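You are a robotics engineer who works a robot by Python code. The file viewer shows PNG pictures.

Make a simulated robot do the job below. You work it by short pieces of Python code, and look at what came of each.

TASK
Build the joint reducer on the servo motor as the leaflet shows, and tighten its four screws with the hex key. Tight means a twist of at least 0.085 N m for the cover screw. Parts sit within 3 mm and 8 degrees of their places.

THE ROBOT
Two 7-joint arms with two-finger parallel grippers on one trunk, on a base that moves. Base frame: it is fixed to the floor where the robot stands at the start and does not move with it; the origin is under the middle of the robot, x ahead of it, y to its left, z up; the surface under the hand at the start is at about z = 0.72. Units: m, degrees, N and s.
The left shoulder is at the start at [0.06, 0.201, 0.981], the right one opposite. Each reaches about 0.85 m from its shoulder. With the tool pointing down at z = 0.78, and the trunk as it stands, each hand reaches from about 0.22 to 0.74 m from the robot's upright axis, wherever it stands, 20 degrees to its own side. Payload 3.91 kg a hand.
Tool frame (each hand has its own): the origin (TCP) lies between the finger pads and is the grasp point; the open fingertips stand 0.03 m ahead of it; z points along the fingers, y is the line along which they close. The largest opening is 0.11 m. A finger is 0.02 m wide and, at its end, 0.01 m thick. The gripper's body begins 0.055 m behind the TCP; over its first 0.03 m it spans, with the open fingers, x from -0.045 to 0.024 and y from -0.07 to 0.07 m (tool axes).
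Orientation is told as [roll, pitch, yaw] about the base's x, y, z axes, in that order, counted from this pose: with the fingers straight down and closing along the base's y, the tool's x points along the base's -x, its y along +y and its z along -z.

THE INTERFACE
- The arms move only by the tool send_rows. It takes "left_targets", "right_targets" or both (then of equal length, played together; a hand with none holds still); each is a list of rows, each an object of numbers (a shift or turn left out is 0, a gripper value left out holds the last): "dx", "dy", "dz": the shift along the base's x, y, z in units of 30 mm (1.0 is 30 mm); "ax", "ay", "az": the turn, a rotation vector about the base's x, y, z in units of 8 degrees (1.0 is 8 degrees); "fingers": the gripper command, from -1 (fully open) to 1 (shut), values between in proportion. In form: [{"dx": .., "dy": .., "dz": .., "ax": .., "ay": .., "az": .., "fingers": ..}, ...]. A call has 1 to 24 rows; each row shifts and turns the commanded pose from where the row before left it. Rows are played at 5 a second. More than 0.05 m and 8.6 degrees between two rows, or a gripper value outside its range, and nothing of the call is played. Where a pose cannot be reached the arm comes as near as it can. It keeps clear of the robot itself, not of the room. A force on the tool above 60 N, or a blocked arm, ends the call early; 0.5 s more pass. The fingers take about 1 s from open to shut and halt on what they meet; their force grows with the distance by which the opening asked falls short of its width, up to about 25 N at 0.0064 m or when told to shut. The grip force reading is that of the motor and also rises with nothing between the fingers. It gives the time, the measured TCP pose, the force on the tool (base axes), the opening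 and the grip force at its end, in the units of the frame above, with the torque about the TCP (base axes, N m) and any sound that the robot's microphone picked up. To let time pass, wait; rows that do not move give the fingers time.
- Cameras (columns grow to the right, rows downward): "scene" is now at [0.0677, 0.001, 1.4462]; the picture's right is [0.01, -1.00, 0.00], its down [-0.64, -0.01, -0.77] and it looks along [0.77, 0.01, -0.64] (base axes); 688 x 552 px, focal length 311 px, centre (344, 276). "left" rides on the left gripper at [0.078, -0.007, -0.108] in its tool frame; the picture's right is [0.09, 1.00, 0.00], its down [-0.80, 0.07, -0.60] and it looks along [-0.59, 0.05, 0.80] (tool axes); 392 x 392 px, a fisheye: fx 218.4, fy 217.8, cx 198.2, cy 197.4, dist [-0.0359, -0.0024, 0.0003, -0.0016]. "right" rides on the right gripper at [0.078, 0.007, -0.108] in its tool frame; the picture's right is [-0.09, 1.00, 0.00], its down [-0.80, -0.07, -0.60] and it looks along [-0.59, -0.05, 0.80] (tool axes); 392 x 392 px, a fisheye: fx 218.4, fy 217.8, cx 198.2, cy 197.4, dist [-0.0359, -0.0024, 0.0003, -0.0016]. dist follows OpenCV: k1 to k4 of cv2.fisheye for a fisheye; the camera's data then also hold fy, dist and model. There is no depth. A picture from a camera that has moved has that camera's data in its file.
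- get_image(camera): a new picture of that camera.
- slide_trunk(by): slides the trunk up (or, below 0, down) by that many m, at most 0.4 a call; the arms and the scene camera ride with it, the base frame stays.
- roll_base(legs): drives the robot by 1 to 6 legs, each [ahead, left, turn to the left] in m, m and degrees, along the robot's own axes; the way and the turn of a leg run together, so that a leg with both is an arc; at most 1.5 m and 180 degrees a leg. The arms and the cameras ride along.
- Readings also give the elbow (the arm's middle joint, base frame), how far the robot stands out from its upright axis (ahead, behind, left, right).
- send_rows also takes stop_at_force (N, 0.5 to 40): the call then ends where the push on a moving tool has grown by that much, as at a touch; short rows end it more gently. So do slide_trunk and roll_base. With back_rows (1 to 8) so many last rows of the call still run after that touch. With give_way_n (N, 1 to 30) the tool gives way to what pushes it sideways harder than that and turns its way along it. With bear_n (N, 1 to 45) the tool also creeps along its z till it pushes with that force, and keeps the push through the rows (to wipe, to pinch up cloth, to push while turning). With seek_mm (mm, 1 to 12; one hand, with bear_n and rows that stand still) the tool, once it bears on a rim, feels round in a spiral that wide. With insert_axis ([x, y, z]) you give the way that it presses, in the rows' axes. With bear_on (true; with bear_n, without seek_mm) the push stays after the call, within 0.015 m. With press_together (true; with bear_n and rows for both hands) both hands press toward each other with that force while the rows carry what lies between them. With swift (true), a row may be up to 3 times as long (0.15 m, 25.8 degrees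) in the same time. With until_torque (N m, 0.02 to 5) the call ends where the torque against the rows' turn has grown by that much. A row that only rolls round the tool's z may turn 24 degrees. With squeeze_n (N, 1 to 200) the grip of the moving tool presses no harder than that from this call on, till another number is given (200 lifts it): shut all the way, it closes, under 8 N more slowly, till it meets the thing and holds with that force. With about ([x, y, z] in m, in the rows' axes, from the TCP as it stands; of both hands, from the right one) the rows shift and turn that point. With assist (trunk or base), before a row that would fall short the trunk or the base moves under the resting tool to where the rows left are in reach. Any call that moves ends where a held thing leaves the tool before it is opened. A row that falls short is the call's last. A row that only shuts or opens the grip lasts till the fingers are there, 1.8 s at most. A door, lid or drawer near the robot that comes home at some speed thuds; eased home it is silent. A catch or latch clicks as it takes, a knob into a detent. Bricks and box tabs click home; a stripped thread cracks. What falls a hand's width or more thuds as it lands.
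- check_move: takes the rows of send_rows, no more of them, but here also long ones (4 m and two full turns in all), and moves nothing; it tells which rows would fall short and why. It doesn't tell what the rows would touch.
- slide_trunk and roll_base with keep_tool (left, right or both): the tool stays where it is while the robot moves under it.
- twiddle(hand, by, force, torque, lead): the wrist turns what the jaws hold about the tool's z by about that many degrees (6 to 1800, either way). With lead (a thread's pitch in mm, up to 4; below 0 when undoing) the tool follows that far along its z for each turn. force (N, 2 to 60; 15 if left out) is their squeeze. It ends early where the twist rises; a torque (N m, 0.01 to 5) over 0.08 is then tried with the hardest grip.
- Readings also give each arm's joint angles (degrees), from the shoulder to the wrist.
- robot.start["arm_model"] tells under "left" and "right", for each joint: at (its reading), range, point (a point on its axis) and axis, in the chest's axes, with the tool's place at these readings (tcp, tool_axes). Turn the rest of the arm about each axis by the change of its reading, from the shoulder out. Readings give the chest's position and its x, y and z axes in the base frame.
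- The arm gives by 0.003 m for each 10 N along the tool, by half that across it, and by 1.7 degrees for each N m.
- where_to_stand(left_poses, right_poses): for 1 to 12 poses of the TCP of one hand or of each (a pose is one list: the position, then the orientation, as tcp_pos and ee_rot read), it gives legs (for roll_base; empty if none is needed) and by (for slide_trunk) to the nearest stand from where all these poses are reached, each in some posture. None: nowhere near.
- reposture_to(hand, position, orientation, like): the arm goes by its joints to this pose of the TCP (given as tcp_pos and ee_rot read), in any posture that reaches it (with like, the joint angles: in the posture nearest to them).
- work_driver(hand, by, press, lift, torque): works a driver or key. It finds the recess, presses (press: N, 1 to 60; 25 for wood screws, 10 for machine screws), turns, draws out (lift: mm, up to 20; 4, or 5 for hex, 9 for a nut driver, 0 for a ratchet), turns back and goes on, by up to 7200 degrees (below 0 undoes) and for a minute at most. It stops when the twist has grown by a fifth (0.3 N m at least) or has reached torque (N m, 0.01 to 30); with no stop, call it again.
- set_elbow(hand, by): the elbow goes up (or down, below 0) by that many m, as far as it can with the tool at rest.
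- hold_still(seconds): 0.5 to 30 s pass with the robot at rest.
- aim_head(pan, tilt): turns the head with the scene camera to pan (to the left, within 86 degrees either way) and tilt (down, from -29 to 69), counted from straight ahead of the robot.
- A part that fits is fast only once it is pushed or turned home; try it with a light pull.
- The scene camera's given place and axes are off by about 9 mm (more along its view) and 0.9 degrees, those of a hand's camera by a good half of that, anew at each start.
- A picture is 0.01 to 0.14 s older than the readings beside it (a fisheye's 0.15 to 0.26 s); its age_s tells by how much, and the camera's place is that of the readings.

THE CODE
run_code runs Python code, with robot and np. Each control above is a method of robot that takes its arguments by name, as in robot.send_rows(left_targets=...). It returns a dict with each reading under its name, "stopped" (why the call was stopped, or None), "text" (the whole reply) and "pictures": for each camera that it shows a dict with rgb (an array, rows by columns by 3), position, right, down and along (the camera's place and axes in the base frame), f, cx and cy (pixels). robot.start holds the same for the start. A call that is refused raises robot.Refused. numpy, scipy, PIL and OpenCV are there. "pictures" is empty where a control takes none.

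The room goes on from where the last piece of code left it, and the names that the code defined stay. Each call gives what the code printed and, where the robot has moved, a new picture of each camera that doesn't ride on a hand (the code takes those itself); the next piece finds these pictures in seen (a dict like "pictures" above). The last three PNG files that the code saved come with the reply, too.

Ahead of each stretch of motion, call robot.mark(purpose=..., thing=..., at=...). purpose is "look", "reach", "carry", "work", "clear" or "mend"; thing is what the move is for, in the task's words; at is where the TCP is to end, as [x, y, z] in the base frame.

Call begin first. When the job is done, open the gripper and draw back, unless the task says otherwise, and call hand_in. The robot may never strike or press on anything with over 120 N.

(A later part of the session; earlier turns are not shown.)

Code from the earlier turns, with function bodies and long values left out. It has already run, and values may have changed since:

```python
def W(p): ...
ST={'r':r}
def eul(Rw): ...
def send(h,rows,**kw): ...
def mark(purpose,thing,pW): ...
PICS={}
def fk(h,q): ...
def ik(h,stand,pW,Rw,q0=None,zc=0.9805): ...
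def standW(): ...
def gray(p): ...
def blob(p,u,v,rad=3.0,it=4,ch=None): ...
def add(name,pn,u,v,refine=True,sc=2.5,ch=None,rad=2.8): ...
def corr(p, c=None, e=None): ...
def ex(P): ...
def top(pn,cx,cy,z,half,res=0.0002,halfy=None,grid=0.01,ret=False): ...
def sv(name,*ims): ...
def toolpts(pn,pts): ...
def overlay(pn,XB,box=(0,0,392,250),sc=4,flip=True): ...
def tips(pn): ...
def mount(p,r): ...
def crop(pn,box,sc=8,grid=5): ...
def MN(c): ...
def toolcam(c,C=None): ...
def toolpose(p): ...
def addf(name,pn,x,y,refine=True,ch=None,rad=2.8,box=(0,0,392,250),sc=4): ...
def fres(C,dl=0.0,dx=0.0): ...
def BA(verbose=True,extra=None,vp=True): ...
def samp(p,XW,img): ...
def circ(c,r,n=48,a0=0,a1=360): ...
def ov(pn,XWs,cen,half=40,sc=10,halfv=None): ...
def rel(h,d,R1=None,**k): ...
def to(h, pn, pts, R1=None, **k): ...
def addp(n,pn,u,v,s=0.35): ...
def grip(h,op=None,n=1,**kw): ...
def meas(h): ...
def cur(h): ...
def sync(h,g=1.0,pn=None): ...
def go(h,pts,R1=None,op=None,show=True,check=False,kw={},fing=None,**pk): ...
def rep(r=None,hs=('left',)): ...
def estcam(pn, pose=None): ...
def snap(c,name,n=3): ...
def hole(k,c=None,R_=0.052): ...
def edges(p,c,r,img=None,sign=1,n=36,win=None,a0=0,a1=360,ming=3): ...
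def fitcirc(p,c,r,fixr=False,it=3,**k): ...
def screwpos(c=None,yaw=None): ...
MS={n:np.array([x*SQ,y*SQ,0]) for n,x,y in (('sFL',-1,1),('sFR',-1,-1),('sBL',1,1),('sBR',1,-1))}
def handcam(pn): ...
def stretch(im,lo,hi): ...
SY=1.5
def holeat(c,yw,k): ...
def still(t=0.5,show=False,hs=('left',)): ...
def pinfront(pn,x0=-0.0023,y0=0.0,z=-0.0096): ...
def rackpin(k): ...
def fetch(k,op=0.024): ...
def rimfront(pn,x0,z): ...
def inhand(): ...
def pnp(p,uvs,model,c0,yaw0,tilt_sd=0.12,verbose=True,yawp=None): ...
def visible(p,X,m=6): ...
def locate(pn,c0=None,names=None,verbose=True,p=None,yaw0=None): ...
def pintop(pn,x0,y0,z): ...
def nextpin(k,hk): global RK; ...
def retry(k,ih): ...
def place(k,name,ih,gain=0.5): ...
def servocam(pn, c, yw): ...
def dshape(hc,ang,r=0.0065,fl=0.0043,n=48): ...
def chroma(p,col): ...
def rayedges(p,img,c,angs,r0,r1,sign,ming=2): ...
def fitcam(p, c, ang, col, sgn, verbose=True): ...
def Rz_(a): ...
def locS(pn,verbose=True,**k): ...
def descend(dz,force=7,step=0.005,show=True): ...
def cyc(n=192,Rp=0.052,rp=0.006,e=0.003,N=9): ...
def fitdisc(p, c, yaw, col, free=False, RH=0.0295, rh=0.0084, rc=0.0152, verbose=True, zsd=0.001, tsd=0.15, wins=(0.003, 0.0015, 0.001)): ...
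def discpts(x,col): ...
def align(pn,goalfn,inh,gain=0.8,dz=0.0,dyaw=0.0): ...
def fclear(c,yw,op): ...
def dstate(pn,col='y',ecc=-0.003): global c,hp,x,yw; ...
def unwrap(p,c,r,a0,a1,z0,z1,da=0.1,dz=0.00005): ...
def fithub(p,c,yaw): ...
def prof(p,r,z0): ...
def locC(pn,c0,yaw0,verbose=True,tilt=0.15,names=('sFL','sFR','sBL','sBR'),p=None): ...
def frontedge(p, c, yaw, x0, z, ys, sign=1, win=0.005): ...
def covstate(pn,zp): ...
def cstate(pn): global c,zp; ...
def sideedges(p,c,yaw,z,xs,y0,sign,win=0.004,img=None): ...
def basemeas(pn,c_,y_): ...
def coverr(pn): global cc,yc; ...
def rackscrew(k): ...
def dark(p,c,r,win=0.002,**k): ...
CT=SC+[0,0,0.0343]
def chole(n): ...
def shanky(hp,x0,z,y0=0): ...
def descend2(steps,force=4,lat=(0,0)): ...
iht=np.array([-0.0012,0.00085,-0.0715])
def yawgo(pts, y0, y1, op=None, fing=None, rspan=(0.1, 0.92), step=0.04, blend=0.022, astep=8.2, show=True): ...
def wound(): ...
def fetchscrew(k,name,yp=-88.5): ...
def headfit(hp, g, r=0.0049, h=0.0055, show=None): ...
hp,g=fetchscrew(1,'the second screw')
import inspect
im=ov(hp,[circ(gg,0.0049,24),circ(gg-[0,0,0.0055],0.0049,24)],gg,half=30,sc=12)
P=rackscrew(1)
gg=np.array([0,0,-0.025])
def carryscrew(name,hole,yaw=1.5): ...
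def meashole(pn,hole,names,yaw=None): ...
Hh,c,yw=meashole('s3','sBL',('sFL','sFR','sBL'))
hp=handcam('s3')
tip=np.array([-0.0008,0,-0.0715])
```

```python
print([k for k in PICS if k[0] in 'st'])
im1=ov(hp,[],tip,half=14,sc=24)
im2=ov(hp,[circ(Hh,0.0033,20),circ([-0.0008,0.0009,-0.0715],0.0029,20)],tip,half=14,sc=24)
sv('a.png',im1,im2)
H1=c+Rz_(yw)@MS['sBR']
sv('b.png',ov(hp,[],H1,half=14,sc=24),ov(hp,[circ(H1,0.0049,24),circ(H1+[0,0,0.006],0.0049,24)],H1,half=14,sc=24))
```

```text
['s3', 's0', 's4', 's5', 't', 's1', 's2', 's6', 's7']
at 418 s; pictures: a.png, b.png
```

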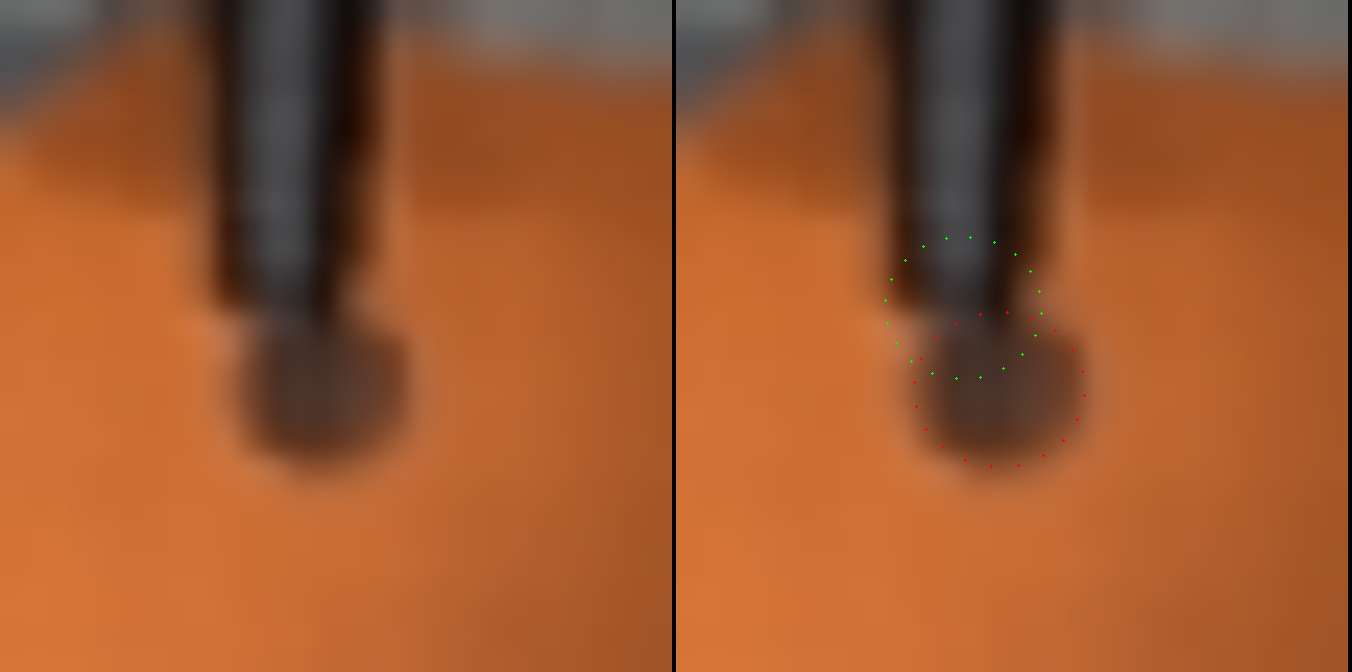

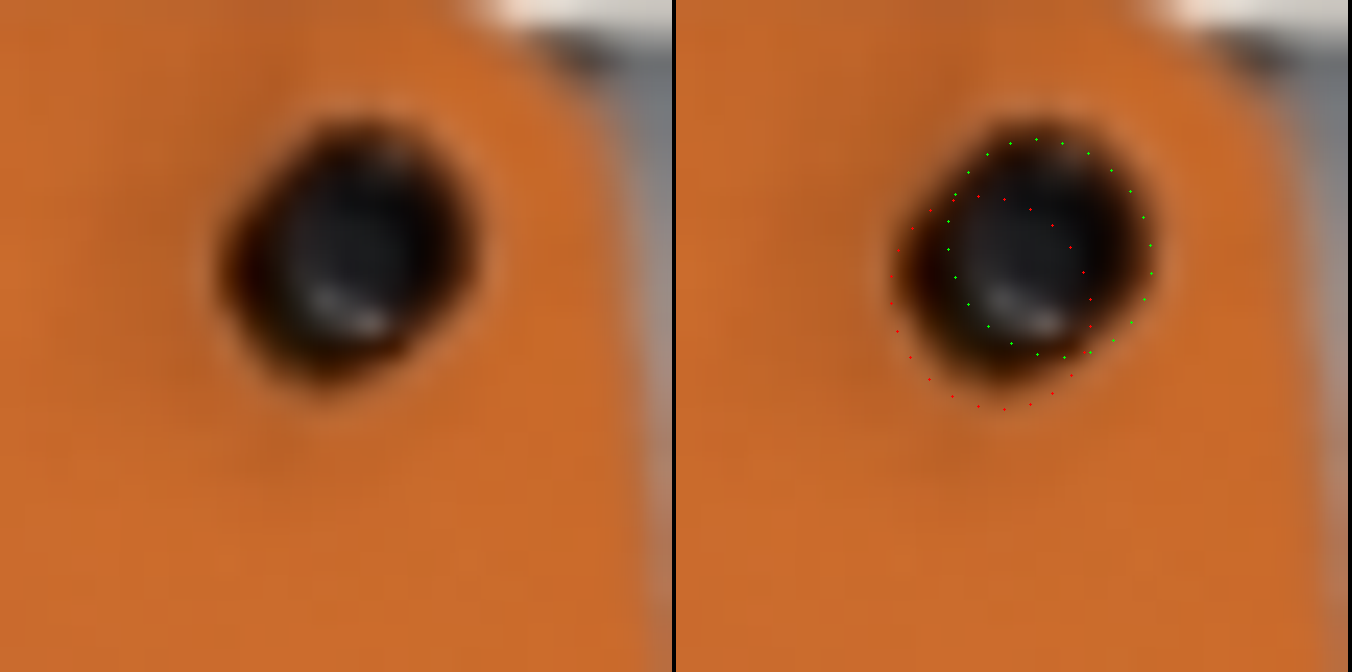

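```python
snap('right','rs',6); snap('scene','ss',6)
pos=cur('left')[0]; tipW=pos+[0,0,-0.06]
ims=[]
for pn in ('rs','ss'):
    p=corr(PICS[pn]); ims.append(ov(p,[],tipW,half=18,sc=18)); print(W(p['position']))
sv('a.png',*ims)
gg=np.array([-0.0008,0,-0.0255])
sv('b.png',ov(hp,[circ(gg,0.0049,24),circ(gg-[0,0,0.0058],0.0049,24)],gg,half=14,sc=24),ov(handcam('s4'),[circ(gg,0.0049,24),circ(gg-[0,0,0.0058],0.0049,24)],gg,half=14,sc=24))
sv('c.png',ov(hp,[],tip,half=14,sc=24),ov(handcam('s4'),[],tip,half=14,sc=24))
```

```text
[-0.13746122 -0.23630146  1.04675258]
[-0.25568534  0.29140846  1.4226    ]
at 418 s; pictures: a.png, b.png, c.png
```

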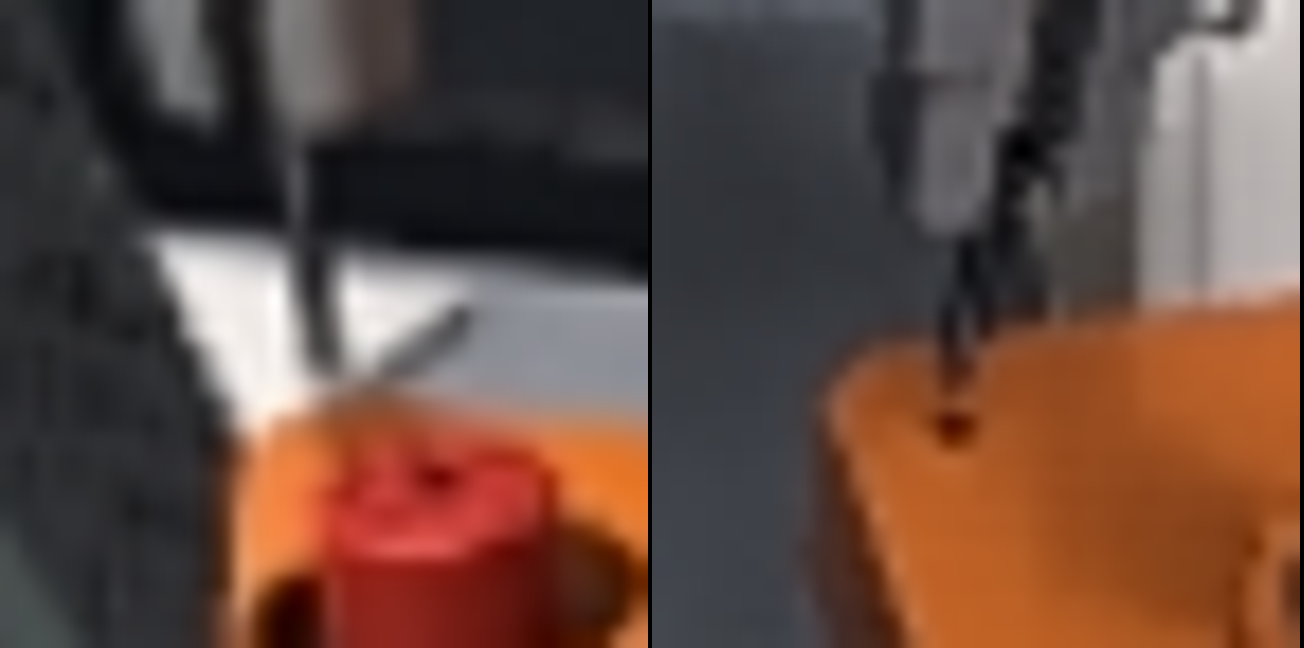

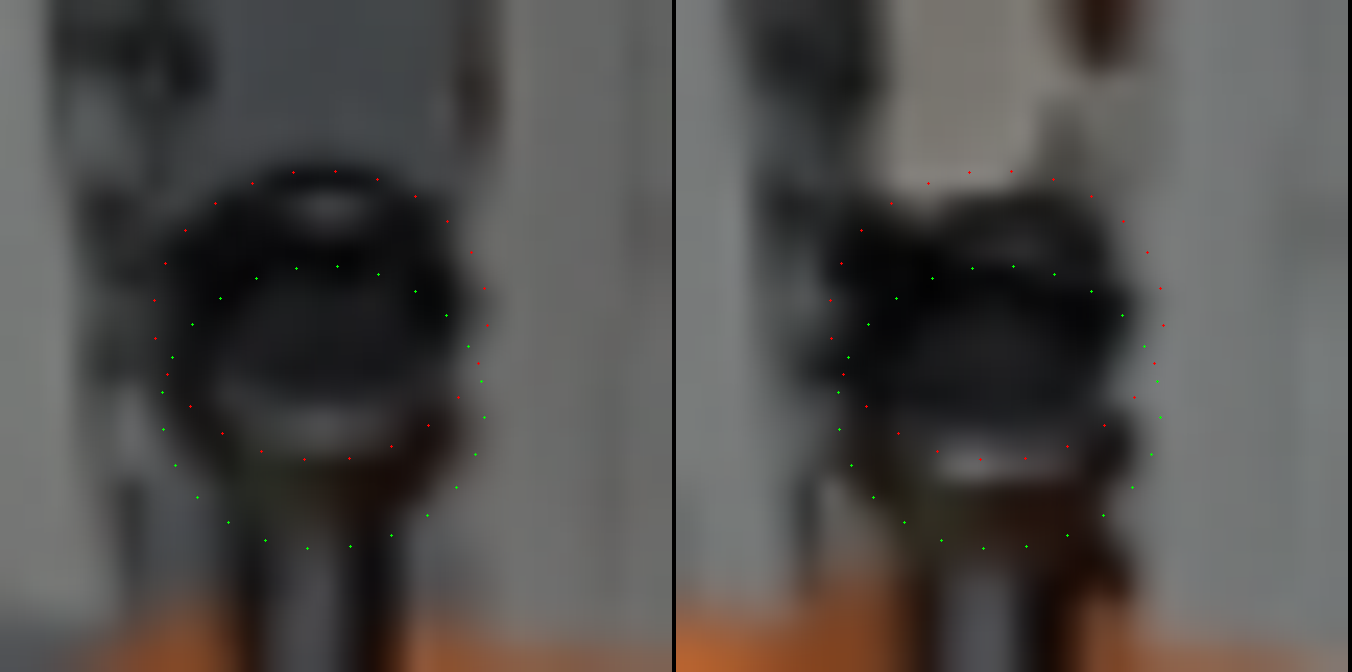

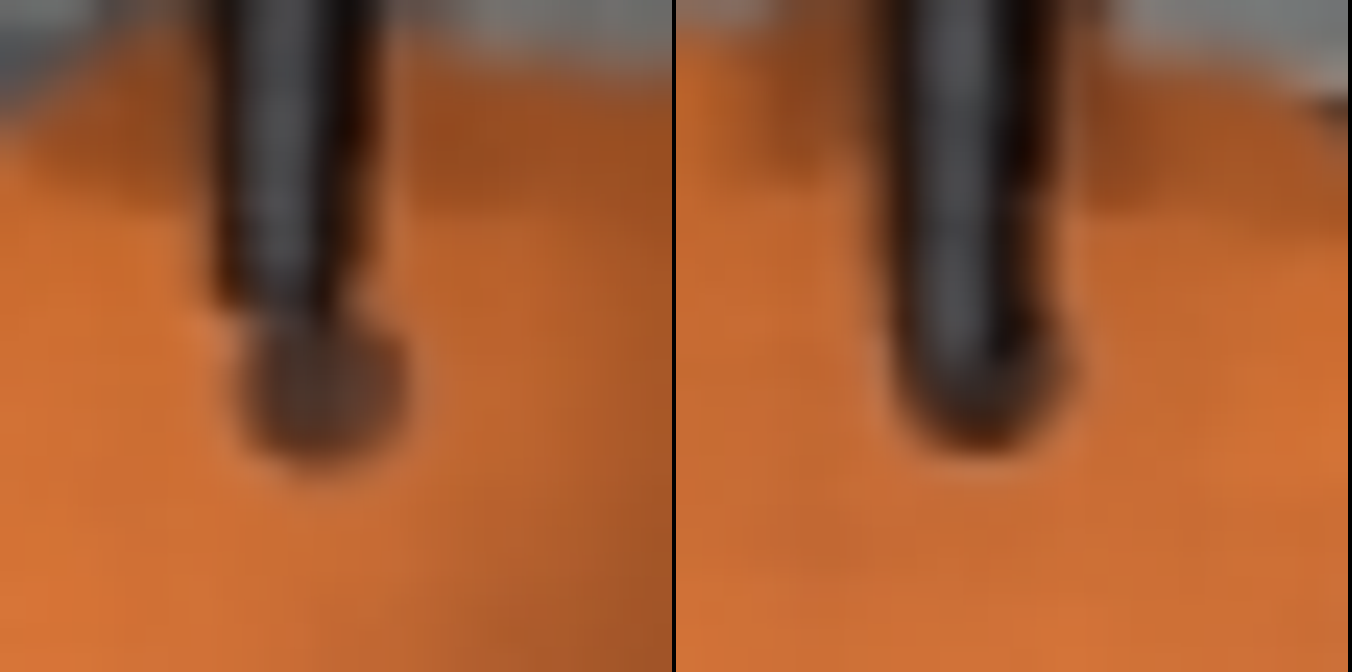

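```python
print(iht*1000)
h4=handcam('s4')
Hh4,_,_=(lambda c_y:(c_y[0]+Rz_(c_y[1])@MS['sBR'],0,0))(locC('s4',np.array([-0.054,0.054,-0.074]),0,names=('sFL','sFR','sBL')))
print('hole in s4',Hh4*1000)
cands=[np.array([x,0.0009,-0.0715]) for x in (-0.001,0.0,0.001)]
sv('a.png',ov(hp,[circ(c_,0.0029,24,90,270) for c_ in cands],tip,half=10,sc=32),ov(h4,[circ(iht,0.0029,24,90,270),circ(Hh4,0.0033,24)],tip,half=10,sc=32))
```

```text
[ -1.2    0.85 -71.5 ]
pnp [-5.572e+01  5.451e+01 -7.489e+01  0.000e+00 -1.000e-02 -1.900e-01] max res px 0.04 ['sFL', 'sFR', 'sBL']
hole in s4 [ -1.90014128   0.33592396 -74.88600337]
at 418 s; pictures: a.png
```

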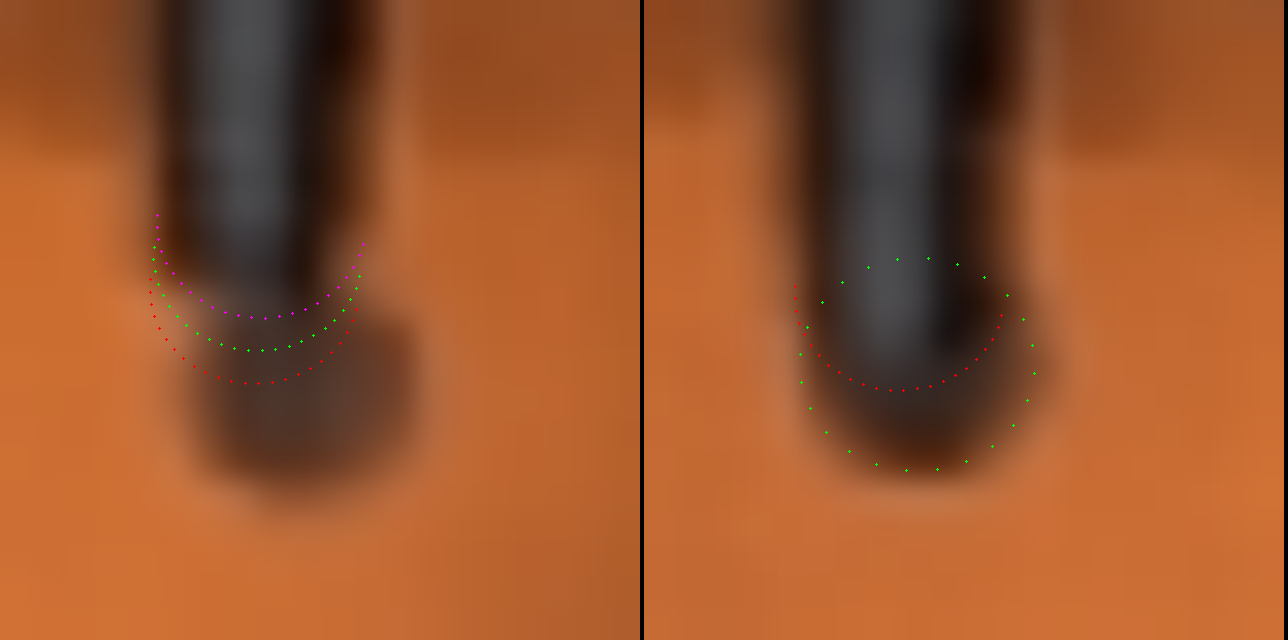

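```python
iht=np.array([0.0006,0.0009,-0.0712])
align('s3',Hh,iht,0.8,-0.0075); still(); snap('left','s4',3)
Hh,c,yw=meashole('s4','sBL',('sFL','sFR'))
hp=handcam('s4'); print('hole',Hh*1000,c*1000,yw)
sv('a.png',ov(hp,[],tip,half=10,sc=32),ov(hp,[circ(iht,0.0029,24,90,270),circ(Hh,0.0033,24)],tip,half=10,sc=32))
```

```text
pnp [-53.45 -52.88 -74.44   0.    -0.     0.  ] max res px 0.00 ['sFL', 'sFR']
hole [  0.54652458   1.12424122 -74.44244941] [-53.45079803 -52.87843603 -74.44244941] 0.002840721241578134
at 419 s; pictures: scene, a.png
```

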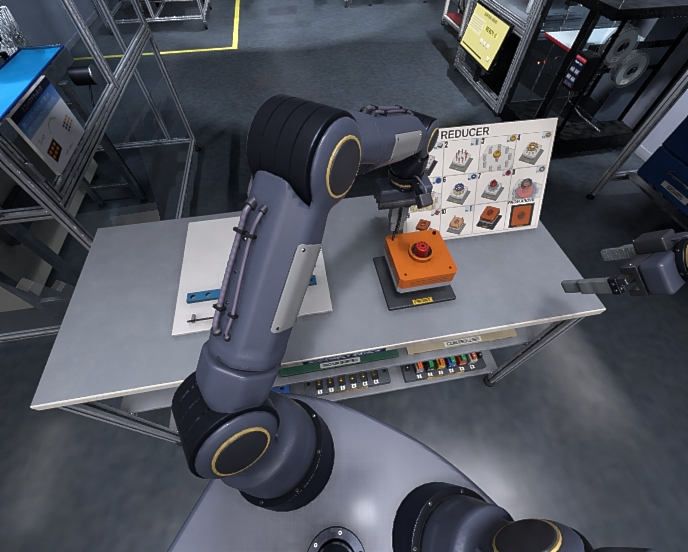

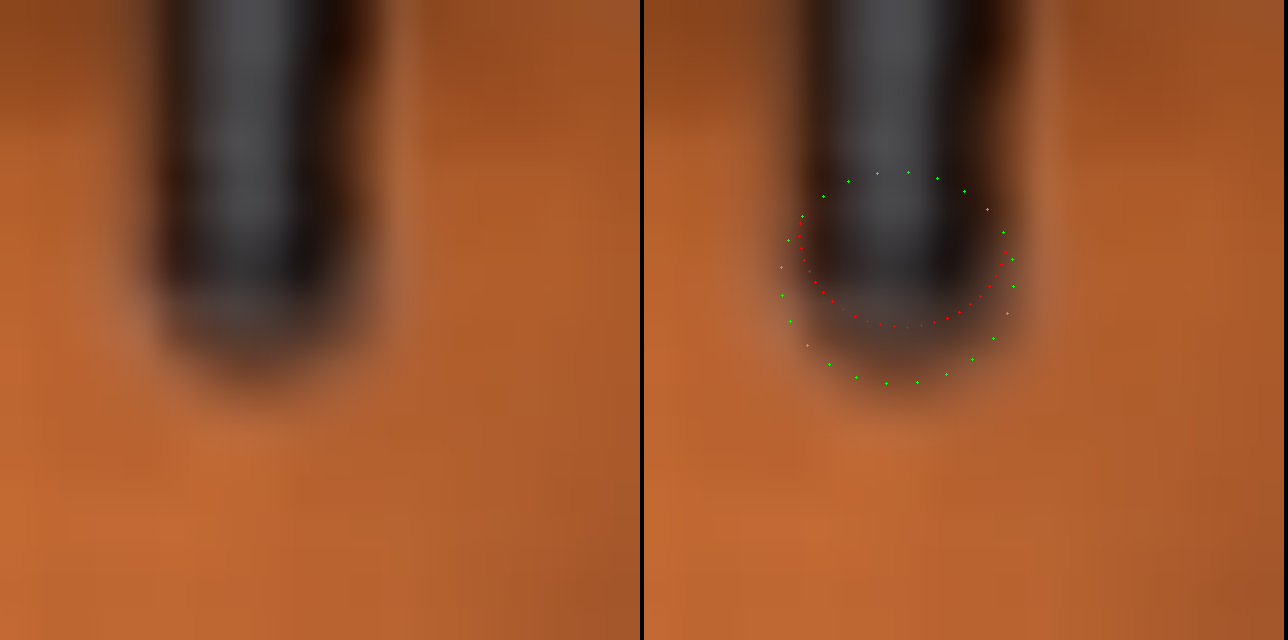

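```python
r=descend2([0.002]*5+[0.005]*5+[0.0025]*5)
still(); snap('left','s5',3); hp=handcam('s5')
sv('a.png',overlay('s5',None,box=(0,0,392,392),sc=2),ov(hp,[],[0,0,-0.035],half=25,sc=14))
```

```text
STOPPED: stopped in row 14 (left hand): the force on the tool changed by as much as was asked; the commanded pose now lies on the row's line, as far along as the tool got
t=422.4 left [241.1  77.3 867.4] [0.2 0.1 1.4] F [1.9 1.5 0.1] T [ 0.06 -0.07 -0.01] open 0.0091 g 24.9
  >> stopped in row 14 (left hand): the force on the tool changed by as much as was asked; the commanded pose now lies on the row's line, as far along as the tool got
at 423 s; pictures: scene, a.png
```

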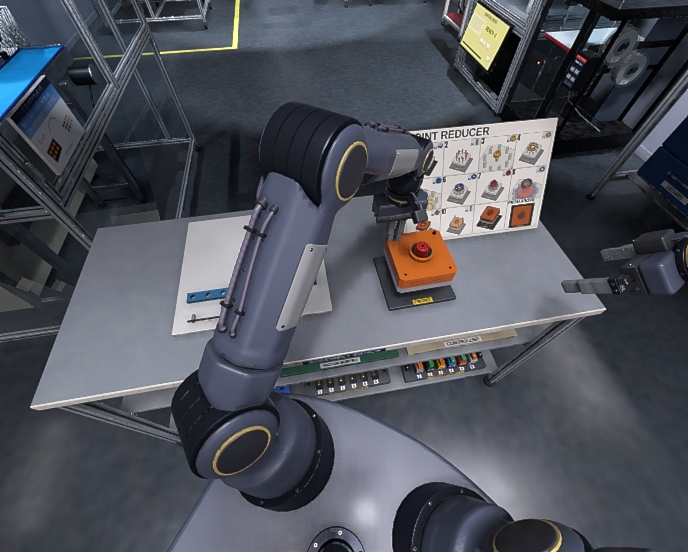

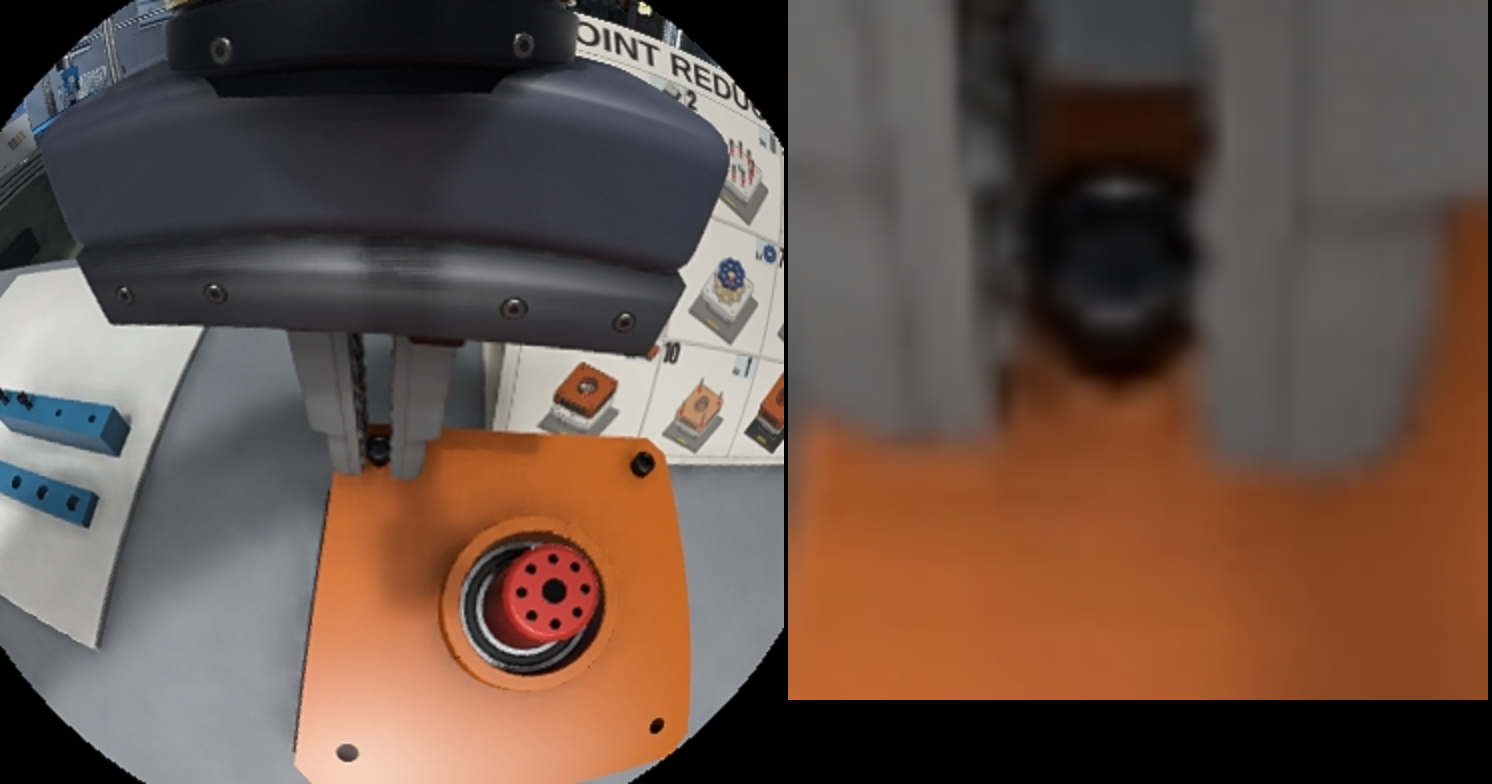

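```python
Hh,c,yw=meashole('s5','sBL',('sFL','sFR')); print('hole',Hh*1000,yw)
gg=Hh+[0,0,0.0113]
sv('a.png',ov(hp,[circ(gg,0.0049,24),circ(gg-[0,0,0.0058],0.0049,24)],gg,half=14,sc=24))
print(ST['r']['left_joint angles'])
```

```text
pnp [-53.38 -53.27 -36.1    0.     0.     0.47] max res px 0.00 ['sFL']
hole [  0.18338959   1.16995433 -36.10000011] 0.46662857271867597
[-23.2, 50.3, -24.0, 72.8, -2.0, 62.1, 44.3]
at 423 s; pictures: a.png
```

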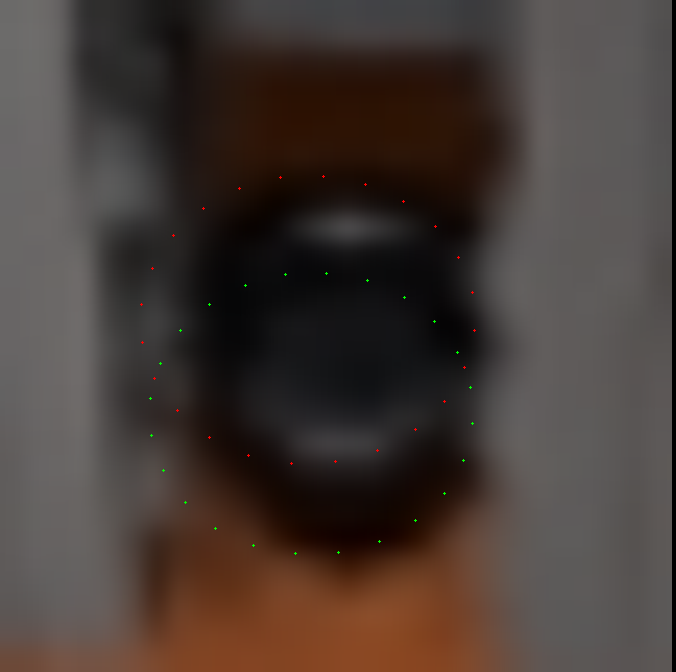

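```python
p0=cur('left')[0]; mark('work','screw 2',p0+[0,0,-0.0035])
r=robot.twiddle(hand='left',by=1300,force=12,lead=1.0); ST['r']=r; rep(r); print(r['left_joint angles'])
sync('left'); still(); snap('left','s6',3); hp=handcam('s6')
sv('a.png',overlay('s6',None,box=(0,0,392,392),sc=2),ov(hp,[],[0,0,-0.03],half=25,sc=14))
```

```text
t=489.0 left [241.3  76.5 864.6] [ -0.2   0.  139.6] F [ 0.1 -0.1 -0.3] T [-0.    0.01 -0.03] open 0.0168 g 0.1
  >> fingers rolled: 1300.0 | strokes: 8
[4.1, 50.5, 24.6, 72.9, -41.4, 70.2, -154.2]
at 490 s; pictures: scene, a.png
```

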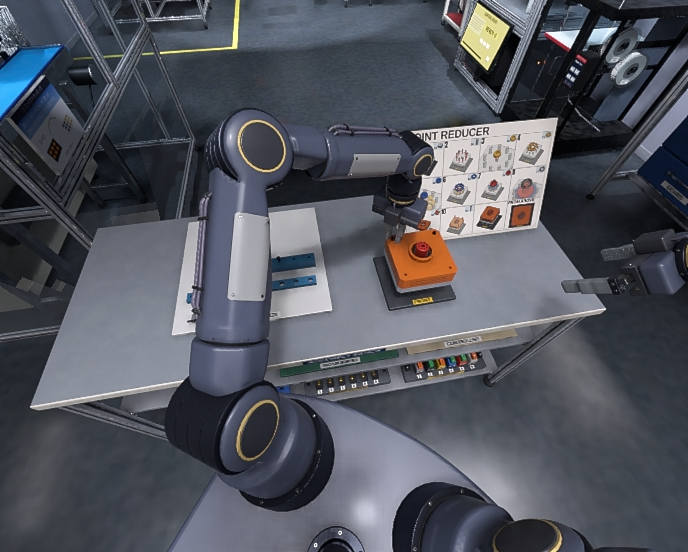

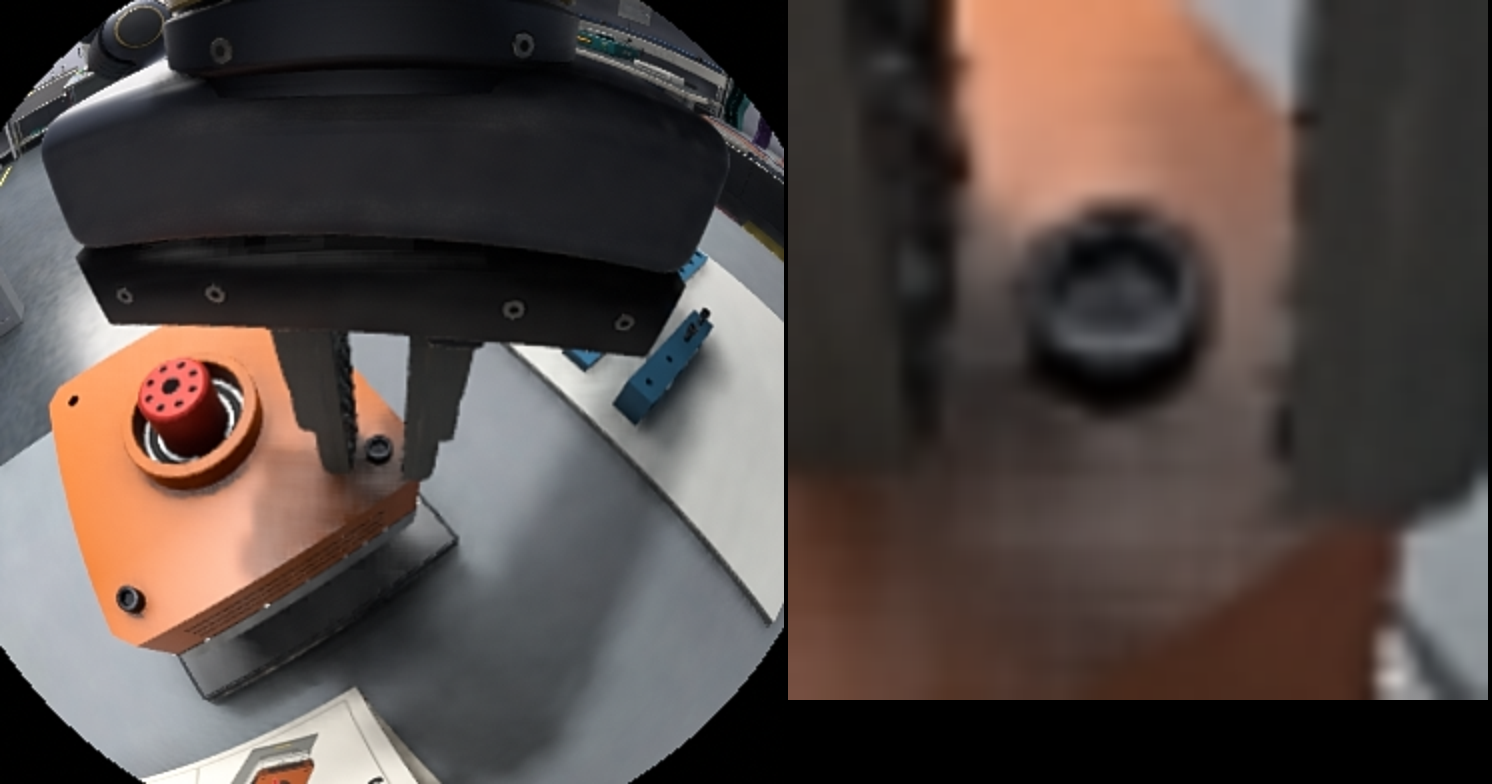

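```python
hp,g=fetchscrew(2,'screw 3')
hf=headfit(hp,g); print(g*1000,hf*1000)
sv('a.png',ov(hp,[circ(g,0.0049,24),circ(hf,0.0049,24)],g,half=20,sc=16),overlay('s1',None,box=(0,0,392,392),sc=2))
```

```text
from yaw -220.39999999999998
t=494.0 left [274.6 371.  810.1] [  0.    0.4 -88.6] F [ 0.2 -0.1 -0.1] T [-0.01 -0.   -0.01] open 0.0217 g 0.1
   meas-cmd [-1.8  1.1 -0.9] j7 -63.8
[  1.24669859   1.20227194 -35.96836428] [  0.04389623   1.78180125 -35.96836428]
at 495 s; pictures: scene, a.png
```

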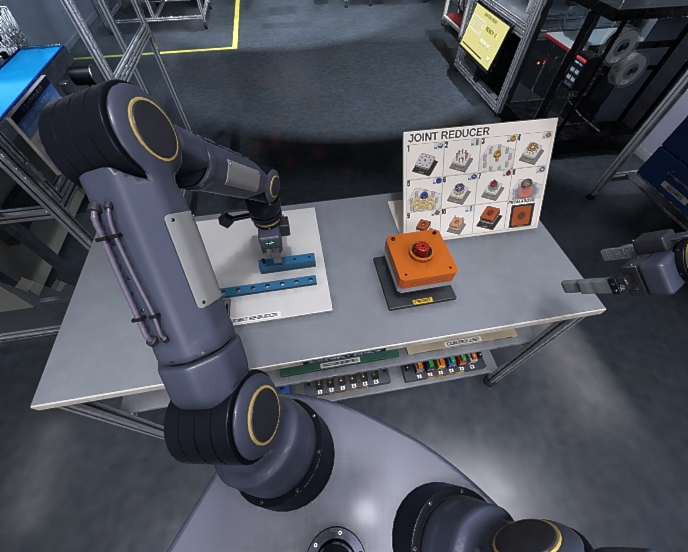

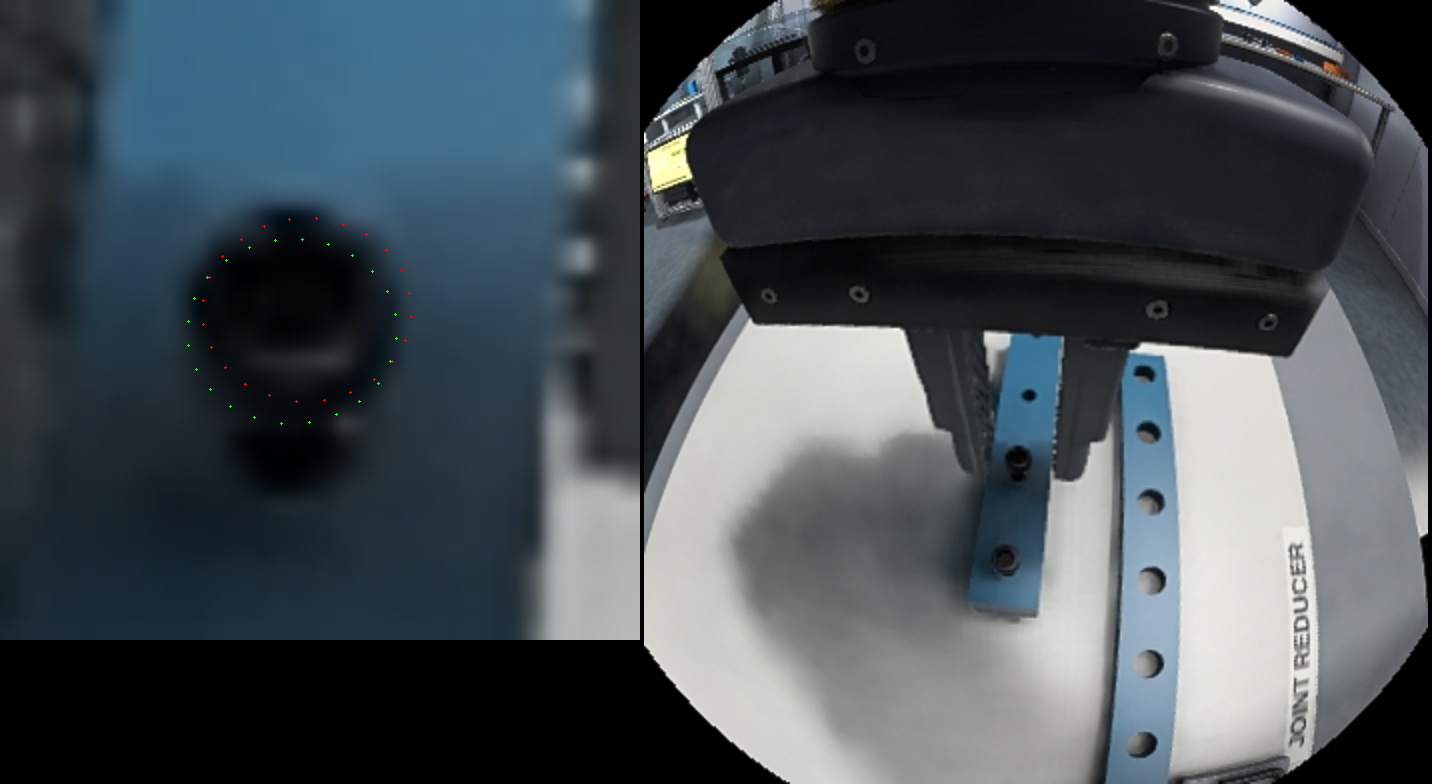

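```python
P=rackscrew(2); mark('reach','screw 3',[*P,0.799])
align('s1',np.array([0.0021,0.0020,0]),np.zeros(3),0.9,0.7992-cur('left')[0][2])
r=grip('left')
assert 0.007<r['left_opening']<0.011
carryscrew('screw 3','sFR')
Hh,c,yw=meashole('s3','sFR',('sFL','sFR'))
hp=handcam('s3'); print('hole',Hh*1000,c*1000,yw)
for z in (-0.05,-0.06,-0.066): print(z,np.array(shanky(hp,0.0,z))*1000)
ty=shanky(hp,0,-0.064)[0]
cands=[np.array([x,ty,-0.0712]) for x in (-0.001,0.0,0.001)]
sv('a.png',ov(hp,[circ(c_,0.0029,24,90,270) for c_ in cands]+[circ(Hh,0.0033,24)],tip,half=12,sc=28),overlay('s3',None,box=(0,0,392,392),sc=2))
```

```text
t=495.9 left [275.6 368.6 800. ] [  0.1   0.1 -88.7] F [-1.7  0.3 -0.1] T [0.   0.   0.01] open 0.0088 g 24.9
t=500.3 left [135.6 -34.2 912.6] [ 0.1 -0.1  1.7] F [ 0.3 -0.2 -0.1] T [-0.01  0.02  0.07] open 0.0088 g 25.0
   meas-cmd [ 0.6 -1.   0.8] j7 65.5
pnp [ 54.45  53.86 -80.5    0.     0.     0.39] max res px 0.00 ['sFL']
hole [  0.81337831  -0.50913386 -80.49655852] [ 54.44614225  53.85562156 -80.49655852] 0.3883365091390915
-0.05 [0.2 5.8]
-0.06 [0.35 5.9 ]
-0.066 [0.4 5.8]
at 501 s; pictures: scene, a.png
```

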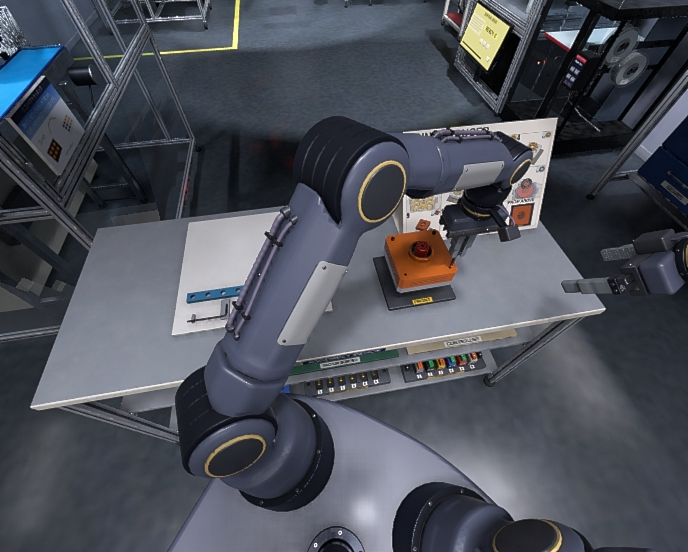

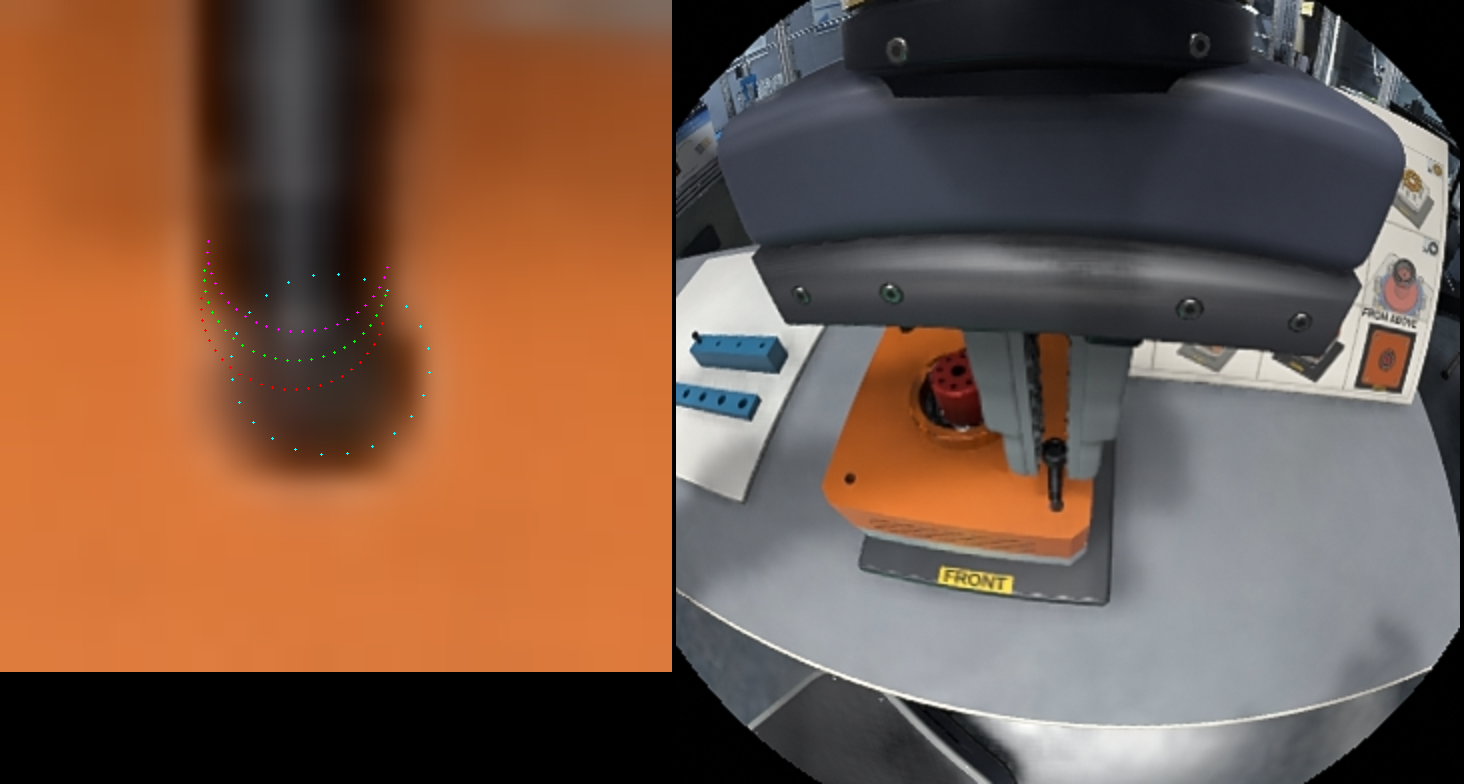

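```python
def rimfit(hp,X,a0=85,a1=275):
    img=hp['rgb'][...,0].astype(float)
    for _ in range(2):
        o=fitcirc(hp,X,0.0033,fixr=True,img=img,n=24,a0=a0,a1=a1,win=0.0013); X=o[0]
    return X,o
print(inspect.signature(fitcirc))
Hh,o=rimfit(hp,np.array([0,0,-0.0811])); print(Hh*1000,o[1:])
gg=np.array([0.0,0,-0.025])
sv('a.png',ov(hp,[circ(Hh,0.0033,24)],tip,half=12,sc=28),ov(hp,[circ(gg,0.0049,24),circ(gg-[0,0,0.0058],0.0049,24)],gg,half=14,sc=24))
# profile down the shank's middle
zs=np.linspace(-0.06,-0.085,26)
print(np.c_[zs*1000,samp(hp,np.stack([0*zs-0.0029,0*zs+0.0004,zs],-1),hp['rgb'][...,2].astype(float)),samp(hp,np.stack([0*zs-0.0029,0*zs+0.0004,zs],-1),hp['rgb'][...,0].astype(float))].round(0).T)
```

```text
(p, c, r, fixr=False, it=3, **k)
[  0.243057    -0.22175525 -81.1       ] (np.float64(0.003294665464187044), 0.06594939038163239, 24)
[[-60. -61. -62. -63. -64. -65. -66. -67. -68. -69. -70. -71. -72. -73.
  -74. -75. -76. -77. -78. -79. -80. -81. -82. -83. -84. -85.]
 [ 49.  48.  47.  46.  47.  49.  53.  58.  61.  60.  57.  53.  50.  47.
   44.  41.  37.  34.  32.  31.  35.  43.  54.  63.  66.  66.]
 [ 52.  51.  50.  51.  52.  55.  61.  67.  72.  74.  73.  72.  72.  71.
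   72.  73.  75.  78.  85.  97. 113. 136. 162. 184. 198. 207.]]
at 501 s; pictures: a.png
```

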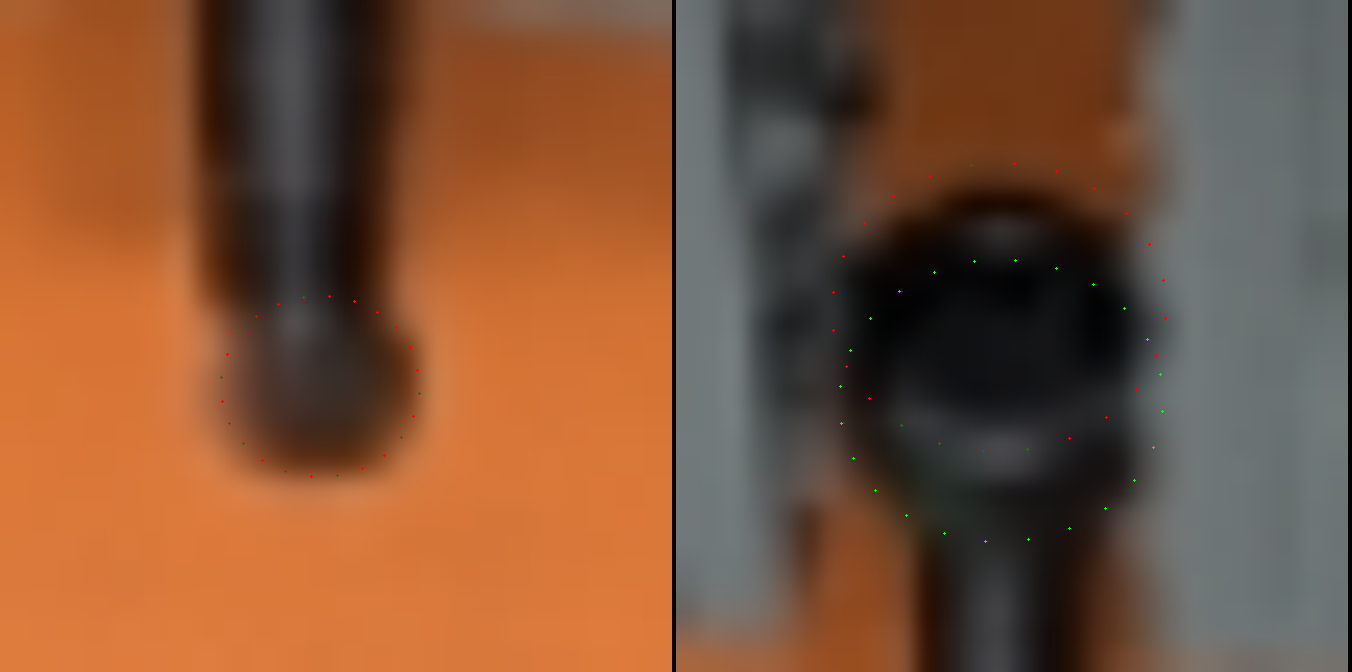

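```python
iht=np.array([0.0002,0.0004,-0.0712])
align('s3',Hh,iht,0.8,-0.0072); still(); snap('left','s4',3); hp=handcam('s4')
Hh,o=rimfit(hp,np.array([0.0002,0.0003,-0.0741]),110,250); print(Hh*1000,o[1:])
sv('a.png',ov(hp,[],tip,half=10,sc=32),ov(hp,[circ(iht,0.0029,24,90,270),circ(Hh,0.0033,24)],tip,half=10,sc=32))
```

```text
[ 5.17144661e-02  4.01923308e-01 -7.41000000e+01] (np.float64(0.003295928260609555), 0.08455344347923965, 24)
at 502 s; pictures: scene, a.png
```

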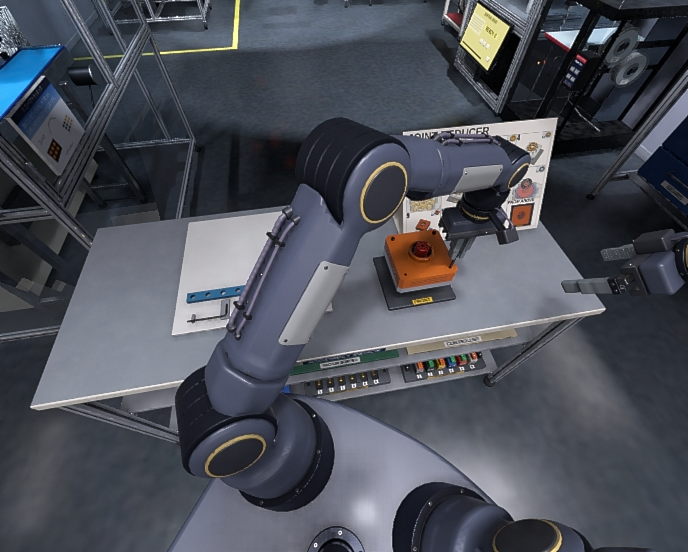

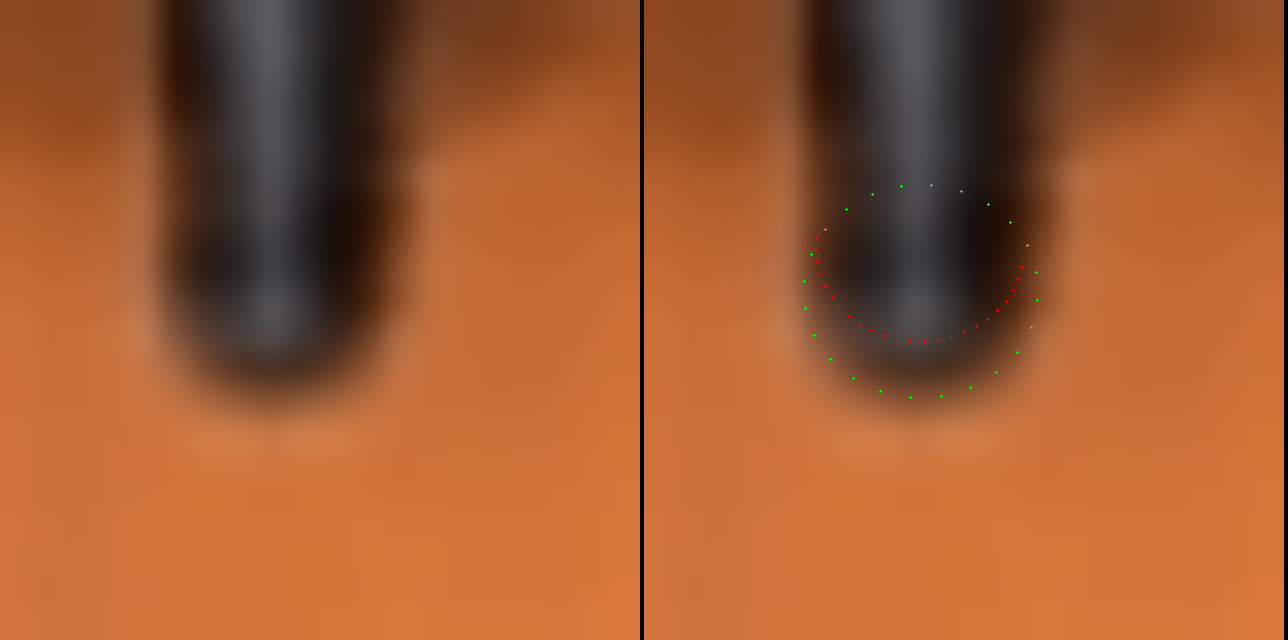

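```python
r=descend2([0.002]*5+[0.005]*5+[0.0025]*5)
still(); snap('left','s5',3); hp=handcam('s5')
gg=np.array([0.0,0,-0.025])
sv('a.png',overlay('s5',None,box=(0,0,392,392),sc=2),ov(hp,[circ(gg,0.0049,24)],gg,half=14,sc=24))
```

```text
STOPPED: stopped in row 14 (left hand): the force on the tool changed by as much as was asked; the commanded pose now lies on the row's line, as far along as the tool got
t=505.1 left [135.2 -32.9 866.2] [ 0.2 -0.2  1.7] F [1.1 3.  0.2] T [ 0.02 -0.01 -0.01] open 0.0087 g 24.5
  >> stopped in row 14 (left hand): the force on the tool changed by as much as was asked; the commanded pose now lies on the row's line, as far along as the tool got
at 506 s; pictures: scene, a.png
```

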